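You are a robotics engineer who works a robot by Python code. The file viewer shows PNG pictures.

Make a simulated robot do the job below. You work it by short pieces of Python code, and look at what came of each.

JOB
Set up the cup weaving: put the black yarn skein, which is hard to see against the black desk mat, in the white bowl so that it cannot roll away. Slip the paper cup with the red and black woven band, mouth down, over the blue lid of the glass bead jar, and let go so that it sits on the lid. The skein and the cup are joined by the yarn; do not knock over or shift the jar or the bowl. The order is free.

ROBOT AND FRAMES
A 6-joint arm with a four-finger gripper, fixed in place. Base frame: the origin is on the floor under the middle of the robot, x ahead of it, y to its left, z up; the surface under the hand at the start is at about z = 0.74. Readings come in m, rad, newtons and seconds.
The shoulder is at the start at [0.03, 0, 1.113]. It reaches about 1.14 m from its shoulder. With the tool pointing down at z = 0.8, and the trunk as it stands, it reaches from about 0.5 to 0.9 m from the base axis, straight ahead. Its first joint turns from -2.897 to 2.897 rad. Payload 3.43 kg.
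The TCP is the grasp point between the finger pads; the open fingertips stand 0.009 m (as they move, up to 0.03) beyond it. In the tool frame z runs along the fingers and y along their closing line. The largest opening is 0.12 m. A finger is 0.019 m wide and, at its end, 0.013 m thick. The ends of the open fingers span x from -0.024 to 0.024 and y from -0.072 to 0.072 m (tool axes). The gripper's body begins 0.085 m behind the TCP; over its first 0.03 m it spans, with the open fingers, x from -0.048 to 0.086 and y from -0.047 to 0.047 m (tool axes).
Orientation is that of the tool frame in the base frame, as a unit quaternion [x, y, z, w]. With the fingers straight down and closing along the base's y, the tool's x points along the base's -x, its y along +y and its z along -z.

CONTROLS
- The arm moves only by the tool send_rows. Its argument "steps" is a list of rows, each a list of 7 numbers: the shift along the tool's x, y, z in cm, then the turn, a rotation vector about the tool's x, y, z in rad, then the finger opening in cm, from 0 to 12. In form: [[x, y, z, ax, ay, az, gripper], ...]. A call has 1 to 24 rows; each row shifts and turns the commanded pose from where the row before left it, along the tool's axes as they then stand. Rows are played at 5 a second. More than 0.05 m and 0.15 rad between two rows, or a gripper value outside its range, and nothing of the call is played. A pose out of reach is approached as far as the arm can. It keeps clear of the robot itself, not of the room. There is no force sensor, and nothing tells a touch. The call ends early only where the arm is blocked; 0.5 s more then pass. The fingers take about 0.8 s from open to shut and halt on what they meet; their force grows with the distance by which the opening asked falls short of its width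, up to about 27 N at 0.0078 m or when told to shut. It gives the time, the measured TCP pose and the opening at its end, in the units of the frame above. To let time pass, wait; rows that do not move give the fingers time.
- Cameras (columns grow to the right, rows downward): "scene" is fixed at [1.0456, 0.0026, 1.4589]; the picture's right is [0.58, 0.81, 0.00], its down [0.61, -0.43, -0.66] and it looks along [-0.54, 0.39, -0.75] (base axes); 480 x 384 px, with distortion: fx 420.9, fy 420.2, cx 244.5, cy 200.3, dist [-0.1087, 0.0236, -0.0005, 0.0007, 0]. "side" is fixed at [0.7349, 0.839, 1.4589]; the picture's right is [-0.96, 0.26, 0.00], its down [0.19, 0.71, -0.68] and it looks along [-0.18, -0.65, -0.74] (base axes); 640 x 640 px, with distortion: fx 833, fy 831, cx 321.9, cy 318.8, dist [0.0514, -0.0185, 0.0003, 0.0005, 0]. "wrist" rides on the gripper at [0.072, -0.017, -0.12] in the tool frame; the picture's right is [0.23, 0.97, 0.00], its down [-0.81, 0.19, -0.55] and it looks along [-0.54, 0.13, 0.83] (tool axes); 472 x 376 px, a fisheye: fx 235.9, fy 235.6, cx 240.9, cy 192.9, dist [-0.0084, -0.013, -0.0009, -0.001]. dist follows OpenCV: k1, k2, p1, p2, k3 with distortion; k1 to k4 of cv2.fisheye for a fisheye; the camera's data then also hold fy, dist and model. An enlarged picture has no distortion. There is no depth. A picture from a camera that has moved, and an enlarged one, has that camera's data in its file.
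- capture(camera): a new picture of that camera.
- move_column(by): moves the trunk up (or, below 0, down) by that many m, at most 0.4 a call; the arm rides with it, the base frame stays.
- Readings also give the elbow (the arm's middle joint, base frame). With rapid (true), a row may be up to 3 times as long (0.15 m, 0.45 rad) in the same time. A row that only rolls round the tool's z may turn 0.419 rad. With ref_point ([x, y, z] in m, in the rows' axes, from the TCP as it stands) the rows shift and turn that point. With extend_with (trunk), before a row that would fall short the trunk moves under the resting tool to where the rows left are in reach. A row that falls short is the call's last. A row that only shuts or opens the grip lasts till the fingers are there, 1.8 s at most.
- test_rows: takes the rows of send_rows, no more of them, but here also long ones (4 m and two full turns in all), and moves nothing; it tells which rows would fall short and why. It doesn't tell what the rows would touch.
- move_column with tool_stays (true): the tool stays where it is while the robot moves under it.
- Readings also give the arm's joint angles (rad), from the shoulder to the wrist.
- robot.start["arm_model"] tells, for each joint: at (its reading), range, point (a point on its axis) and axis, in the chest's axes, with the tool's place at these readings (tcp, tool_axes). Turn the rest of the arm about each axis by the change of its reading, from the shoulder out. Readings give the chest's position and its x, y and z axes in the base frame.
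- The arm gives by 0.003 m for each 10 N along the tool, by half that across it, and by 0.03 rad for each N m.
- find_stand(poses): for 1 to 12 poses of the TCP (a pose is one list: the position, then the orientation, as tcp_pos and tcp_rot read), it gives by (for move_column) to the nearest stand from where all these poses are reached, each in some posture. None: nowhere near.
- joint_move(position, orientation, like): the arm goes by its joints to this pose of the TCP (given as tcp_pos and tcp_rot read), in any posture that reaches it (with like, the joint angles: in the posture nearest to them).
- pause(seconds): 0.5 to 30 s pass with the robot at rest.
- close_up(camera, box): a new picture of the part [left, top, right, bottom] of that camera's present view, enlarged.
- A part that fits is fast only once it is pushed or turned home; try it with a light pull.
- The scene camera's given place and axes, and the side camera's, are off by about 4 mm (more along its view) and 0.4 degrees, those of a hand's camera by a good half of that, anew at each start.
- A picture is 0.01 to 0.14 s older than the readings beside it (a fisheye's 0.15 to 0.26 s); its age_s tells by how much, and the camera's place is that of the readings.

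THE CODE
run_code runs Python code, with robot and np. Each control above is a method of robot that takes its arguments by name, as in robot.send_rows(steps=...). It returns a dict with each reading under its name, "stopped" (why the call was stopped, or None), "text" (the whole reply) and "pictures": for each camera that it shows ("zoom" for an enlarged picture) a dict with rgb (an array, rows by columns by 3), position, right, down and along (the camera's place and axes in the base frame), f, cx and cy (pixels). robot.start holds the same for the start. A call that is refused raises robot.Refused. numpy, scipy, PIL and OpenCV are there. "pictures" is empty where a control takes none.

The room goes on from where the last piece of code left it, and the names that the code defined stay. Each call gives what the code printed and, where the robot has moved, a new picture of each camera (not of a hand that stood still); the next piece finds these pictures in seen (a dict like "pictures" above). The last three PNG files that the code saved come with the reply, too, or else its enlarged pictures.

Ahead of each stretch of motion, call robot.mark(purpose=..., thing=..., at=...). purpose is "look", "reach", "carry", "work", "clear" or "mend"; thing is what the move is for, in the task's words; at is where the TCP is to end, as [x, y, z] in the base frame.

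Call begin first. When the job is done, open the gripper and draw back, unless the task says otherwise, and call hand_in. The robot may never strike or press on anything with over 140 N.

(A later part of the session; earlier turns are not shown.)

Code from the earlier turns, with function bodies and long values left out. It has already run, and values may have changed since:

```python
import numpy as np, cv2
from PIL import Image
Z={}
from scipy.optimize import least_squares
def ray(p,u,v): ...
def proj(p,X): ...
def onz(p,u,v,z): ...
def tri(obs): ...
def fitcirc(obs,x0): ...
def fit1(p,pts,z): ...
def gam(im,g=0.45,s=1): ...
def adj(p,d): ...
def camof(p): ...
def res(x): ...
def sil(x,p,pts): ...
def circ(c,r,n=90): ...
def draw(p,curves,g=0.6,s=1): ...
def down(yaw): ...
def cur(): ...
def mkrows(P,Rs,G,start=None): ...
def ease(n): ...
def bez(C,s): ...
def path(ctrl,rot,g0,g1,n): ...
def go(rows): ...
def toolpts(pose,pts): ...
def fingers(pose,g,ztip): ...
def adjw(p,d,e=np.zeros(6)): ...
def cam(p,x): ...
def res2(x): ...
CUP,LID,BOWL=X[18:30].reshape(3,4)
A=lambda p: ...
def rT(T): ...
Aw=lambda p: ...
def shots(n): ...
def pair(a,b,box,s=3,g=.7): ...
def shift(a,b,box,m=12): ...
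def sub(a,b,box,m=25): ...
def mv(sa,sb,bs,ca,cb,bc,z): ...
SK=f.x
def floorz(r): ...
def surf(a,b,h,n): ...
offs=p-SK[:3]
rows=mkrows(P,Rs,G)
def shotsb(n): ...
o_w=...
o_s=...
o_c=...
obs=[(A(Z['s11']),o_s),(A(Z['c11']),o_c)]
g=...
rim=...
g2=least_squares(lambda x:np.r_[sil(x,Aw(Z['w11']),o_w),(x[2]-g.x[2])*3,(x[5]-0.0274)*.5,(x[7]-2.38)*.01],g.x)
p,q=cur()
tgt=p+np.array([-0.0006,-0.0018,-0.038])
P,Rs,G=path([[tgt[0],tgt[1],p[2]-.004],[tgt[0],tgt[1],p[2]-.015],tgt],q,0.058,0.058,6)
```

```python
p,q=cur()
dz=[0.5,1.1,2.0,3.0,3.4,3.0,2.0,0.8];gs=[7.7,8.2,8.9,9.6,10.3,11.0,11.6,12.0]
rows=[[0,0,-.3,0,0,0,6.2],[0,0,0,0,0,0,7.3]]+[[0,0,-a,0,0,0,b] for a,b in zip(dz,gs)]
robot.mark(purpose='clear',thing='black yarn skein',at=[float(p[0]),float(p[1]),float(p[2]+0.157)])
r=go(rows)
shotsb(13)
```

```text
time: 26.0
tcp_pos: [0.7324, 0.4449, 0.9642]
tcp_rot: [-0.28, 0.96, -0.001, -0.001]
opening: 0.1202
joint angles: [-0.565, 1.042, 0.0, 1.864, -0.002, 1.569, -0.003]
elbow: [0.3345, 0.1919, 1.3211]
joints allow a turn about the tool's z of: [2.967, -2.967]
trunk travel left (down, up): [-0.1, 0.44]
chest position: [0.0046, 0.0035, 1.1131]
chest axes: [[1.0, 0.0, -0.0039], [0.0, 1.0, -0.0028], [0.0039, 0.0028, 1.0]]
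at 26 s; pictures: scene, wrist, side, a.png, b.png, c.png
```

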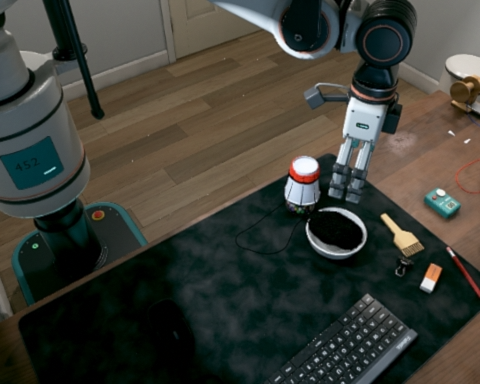

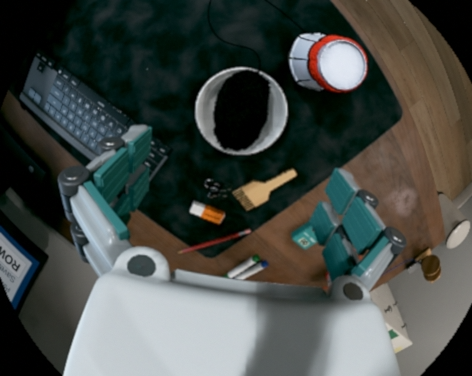

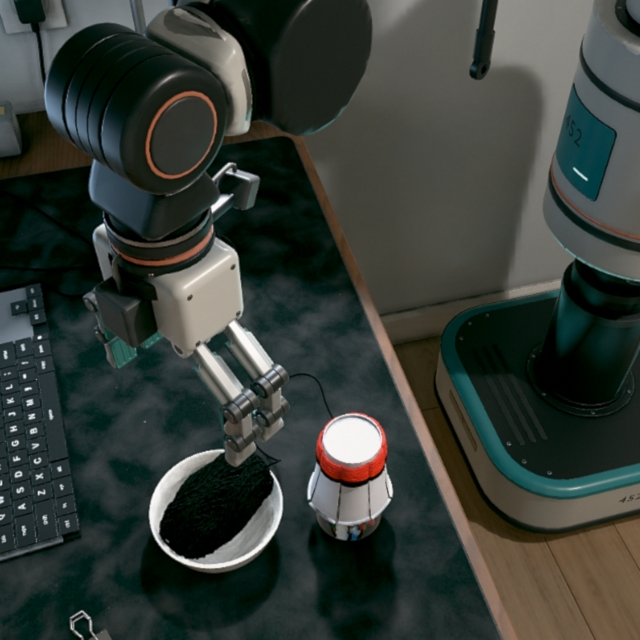

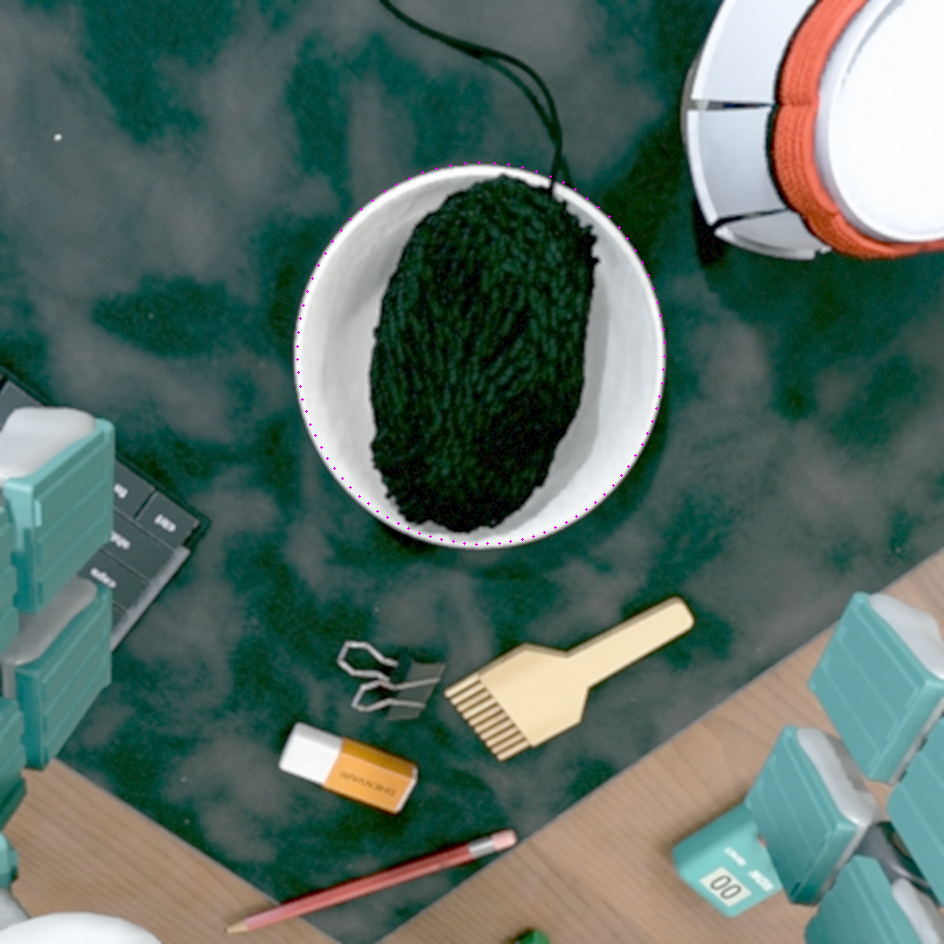

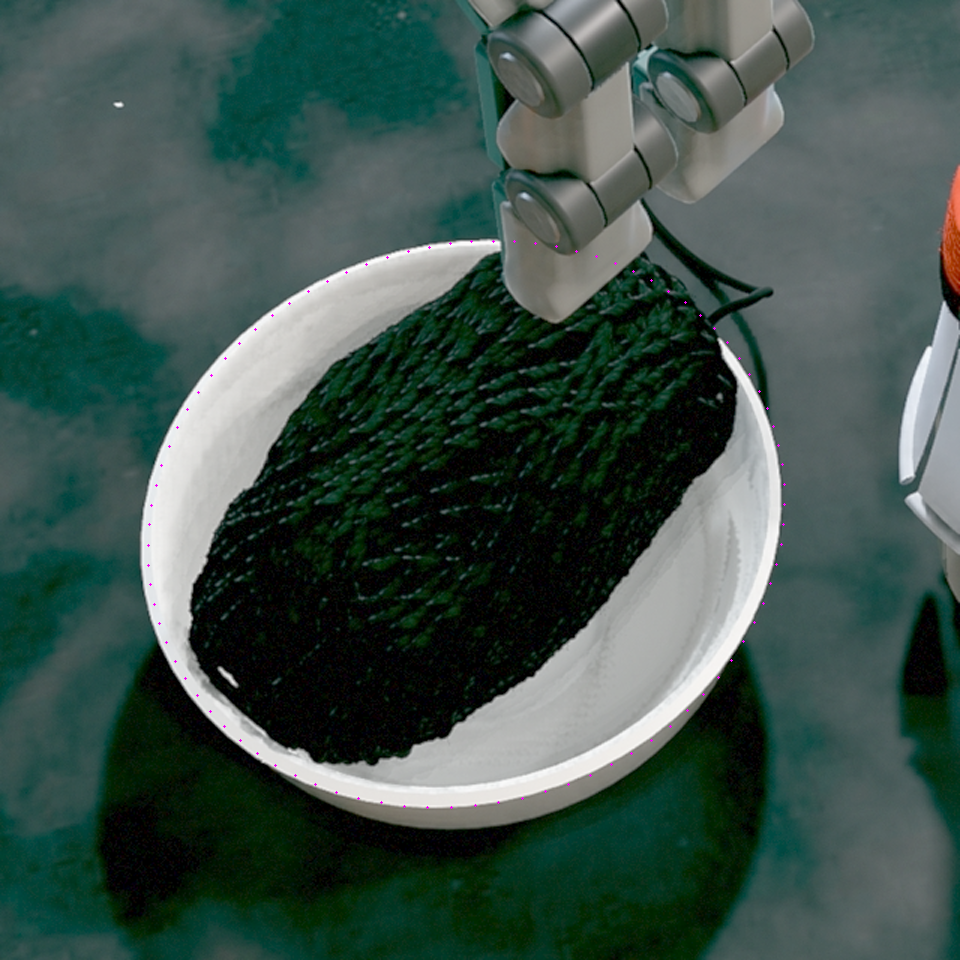

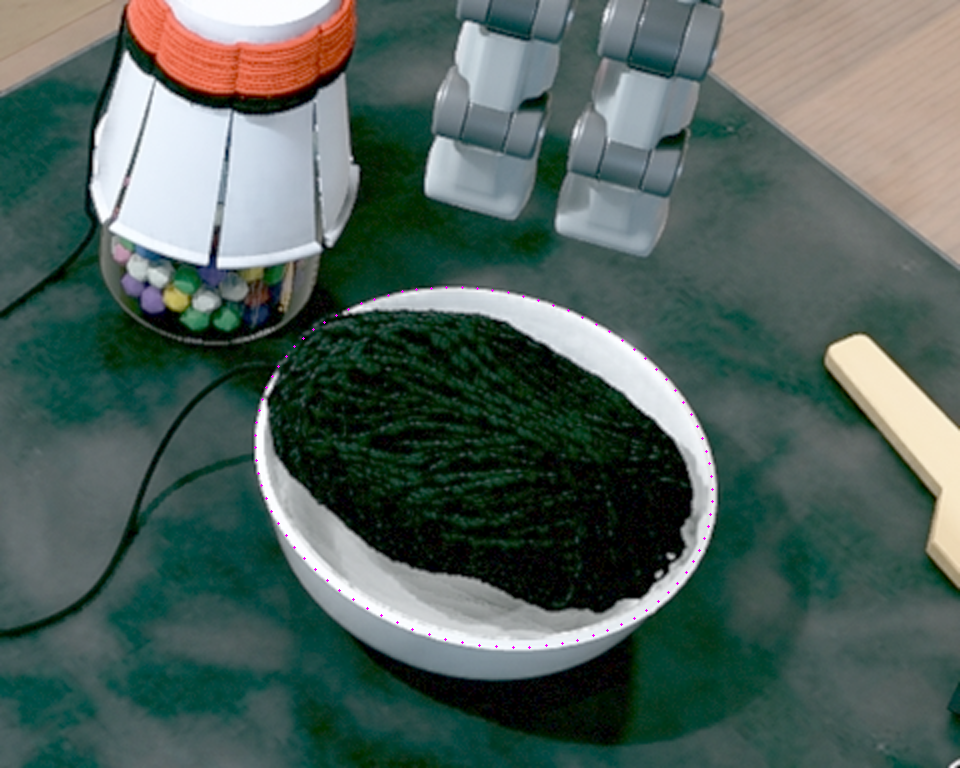

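```python
robot.pause(seconds=2)
shotsb(14)
print('skein drift',sub('s13','s14',(200,230,420,420)),sub('c13','c14',(150,165,330,280)))
o_s=np.array([(190,630),(197,580),(235,500),(330,365),(420,308),(490,255),(680,280),(720,345),(737,400),(690,490),(600,610),(500,690),(400,755),(330,763)])/1.5
o_c=np.array([(268,410),(290,355),(350,312),(470,313),(580,365),(660,430),(692,495),(600,611),(520,600),(400,563),(310,495)])/2
o_w=np.array([(505,176),(440,208),(395,270),(372,370),(374,460),(405,520),(470,532),(530,495),(578,405),(598,260),(560,200)])/2
obs=[(A(Z['s14']),o_s),(A(Z['c14']),o_c),(Aw(Z['w14']),o_w)]
g=least_squares(lambda x:np.r_[np.concatenate([sil(x,p,pts) for p,pts in obs]),(x[5]-0.0274)*.5,(x[7]-2.38)*.01],[.73,.445,.785,*SK[3:]])
print('skein',g.x.round(4),np.std(g.fun),'rim',BOWL.round(4))
print('rim now',fit1(A(Z['s14']),np.array([(141,540),(220,355),(450,240),(781,500),(720,672),(440,808),(230,738)])/1.5,BOWL[2]))
print('rim before',fit1(A(Z['s11']),np.array([(145,540),(190,398),(786,500),(720,675),(440,807),(230,733)])/1.5,BOWL[2]))
Z['s14c']=robot.close_up(camera='side',box=[260,340,450,550])['pictures']['zoom']
Z['c14c']=robot.close_up(camera='scene',box=[245,115,365,220])['pictures']['zoom']
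print('cup',sub('s9c','s14c',(200,220,420,450)),'jar',sub('s4','s14c',(250,590,370,614)))
Image.fromarray(Z['s14c']['rgb']).save('a.png');Image.fromarray(gam(Z['c14c']['rgb'],.7,2)).save('b.png')
```

```text
skein drift (array([-0.00705659, -0.00513906], dtype=float32), 0.9991928339004517) (array([-0.00353083,  0.00388181], dtype=float32), 0.9998756647109985)
skein [0.7296 0.4417 0.7878 0.0559 0.0338 0.0333 0.5186 2.3729] 0.0013425401774594021 rim [0.7301 0.4435 0.7855 0.0597]
rim now (array([0.7309, 0.4431, 0.0601]), np.float64(8e-05))
rim before (array([0.7301, 0.4431, 0.0601]), np.float64(2e-05))
cup (array([-0.00341401, -0.01327124], dtype=float32), 0.993360698223114) jar (array([0.1327734 , 0.09813282], dtype=float32), 0.9944800138473511)
at 28 s; pictures: scene, wrist, side, c.png, a.png, b.png
```

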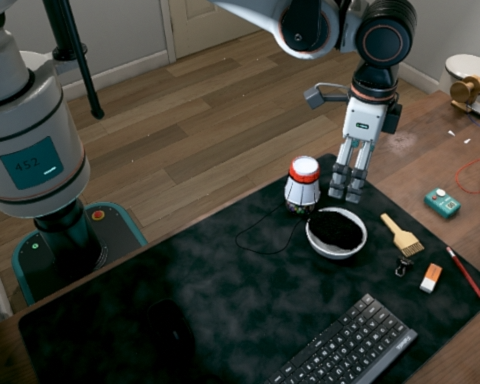

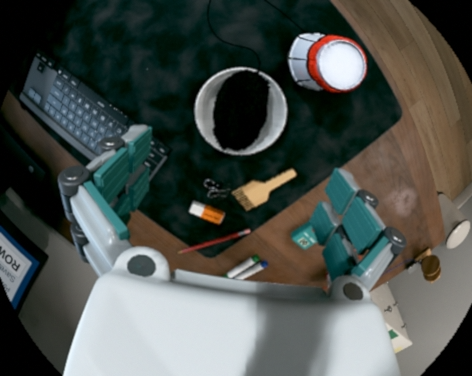

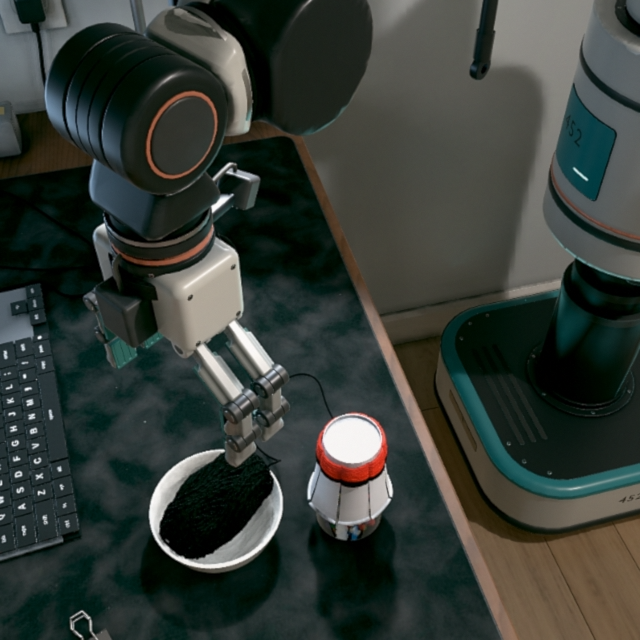

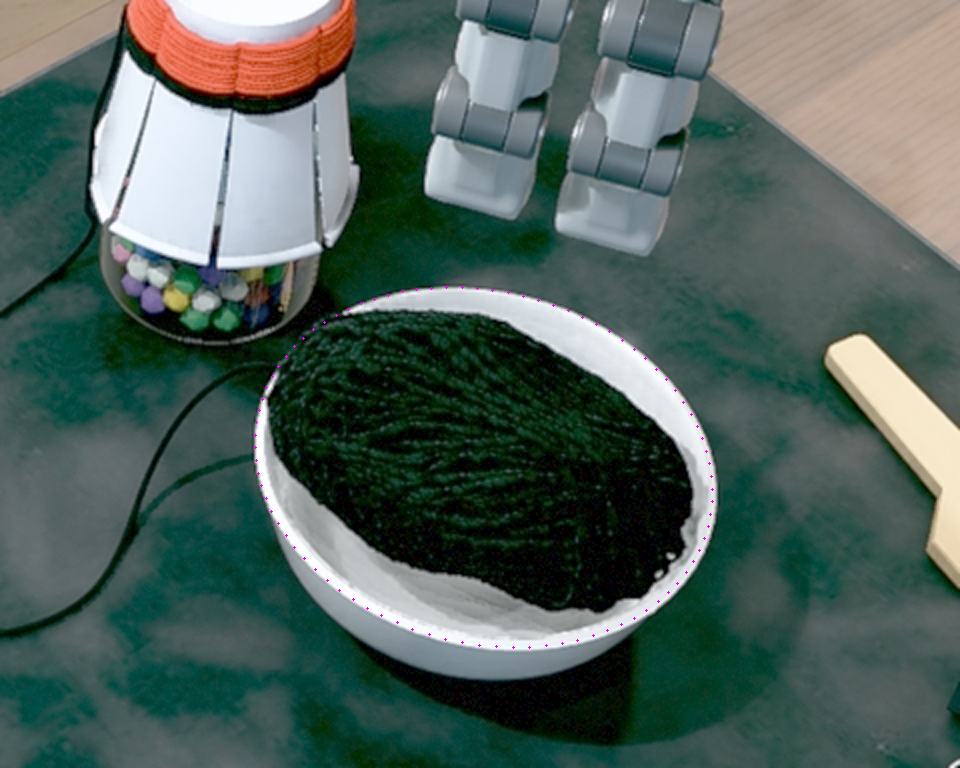

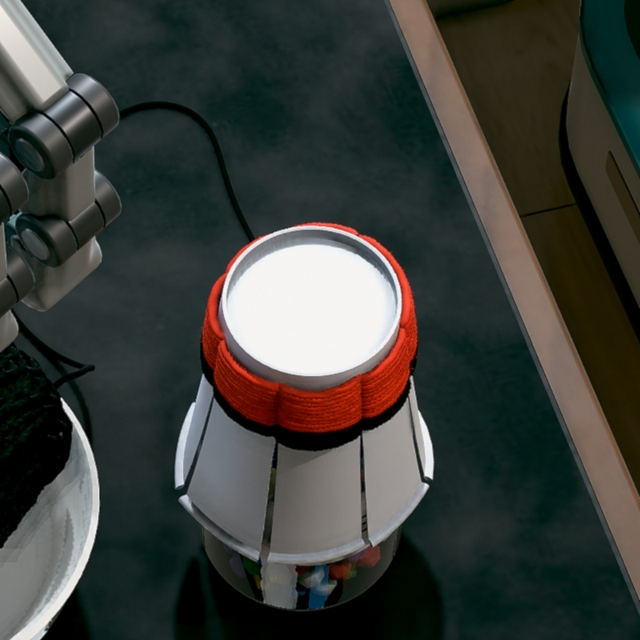

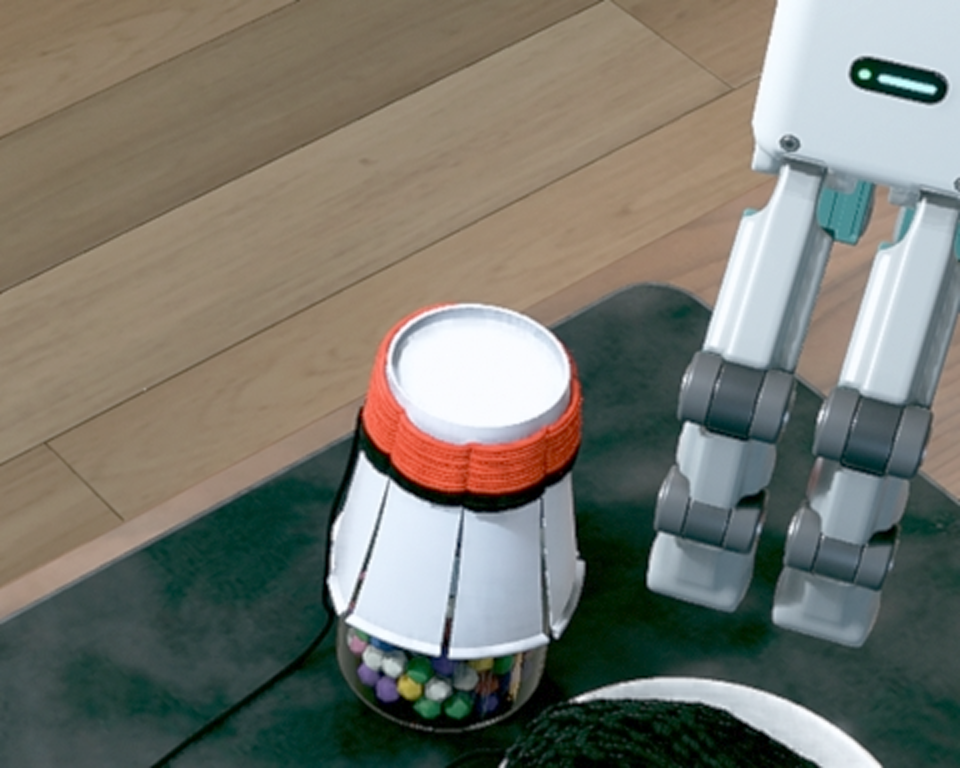

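Request:
hand_in()

```text
Handed in.
```

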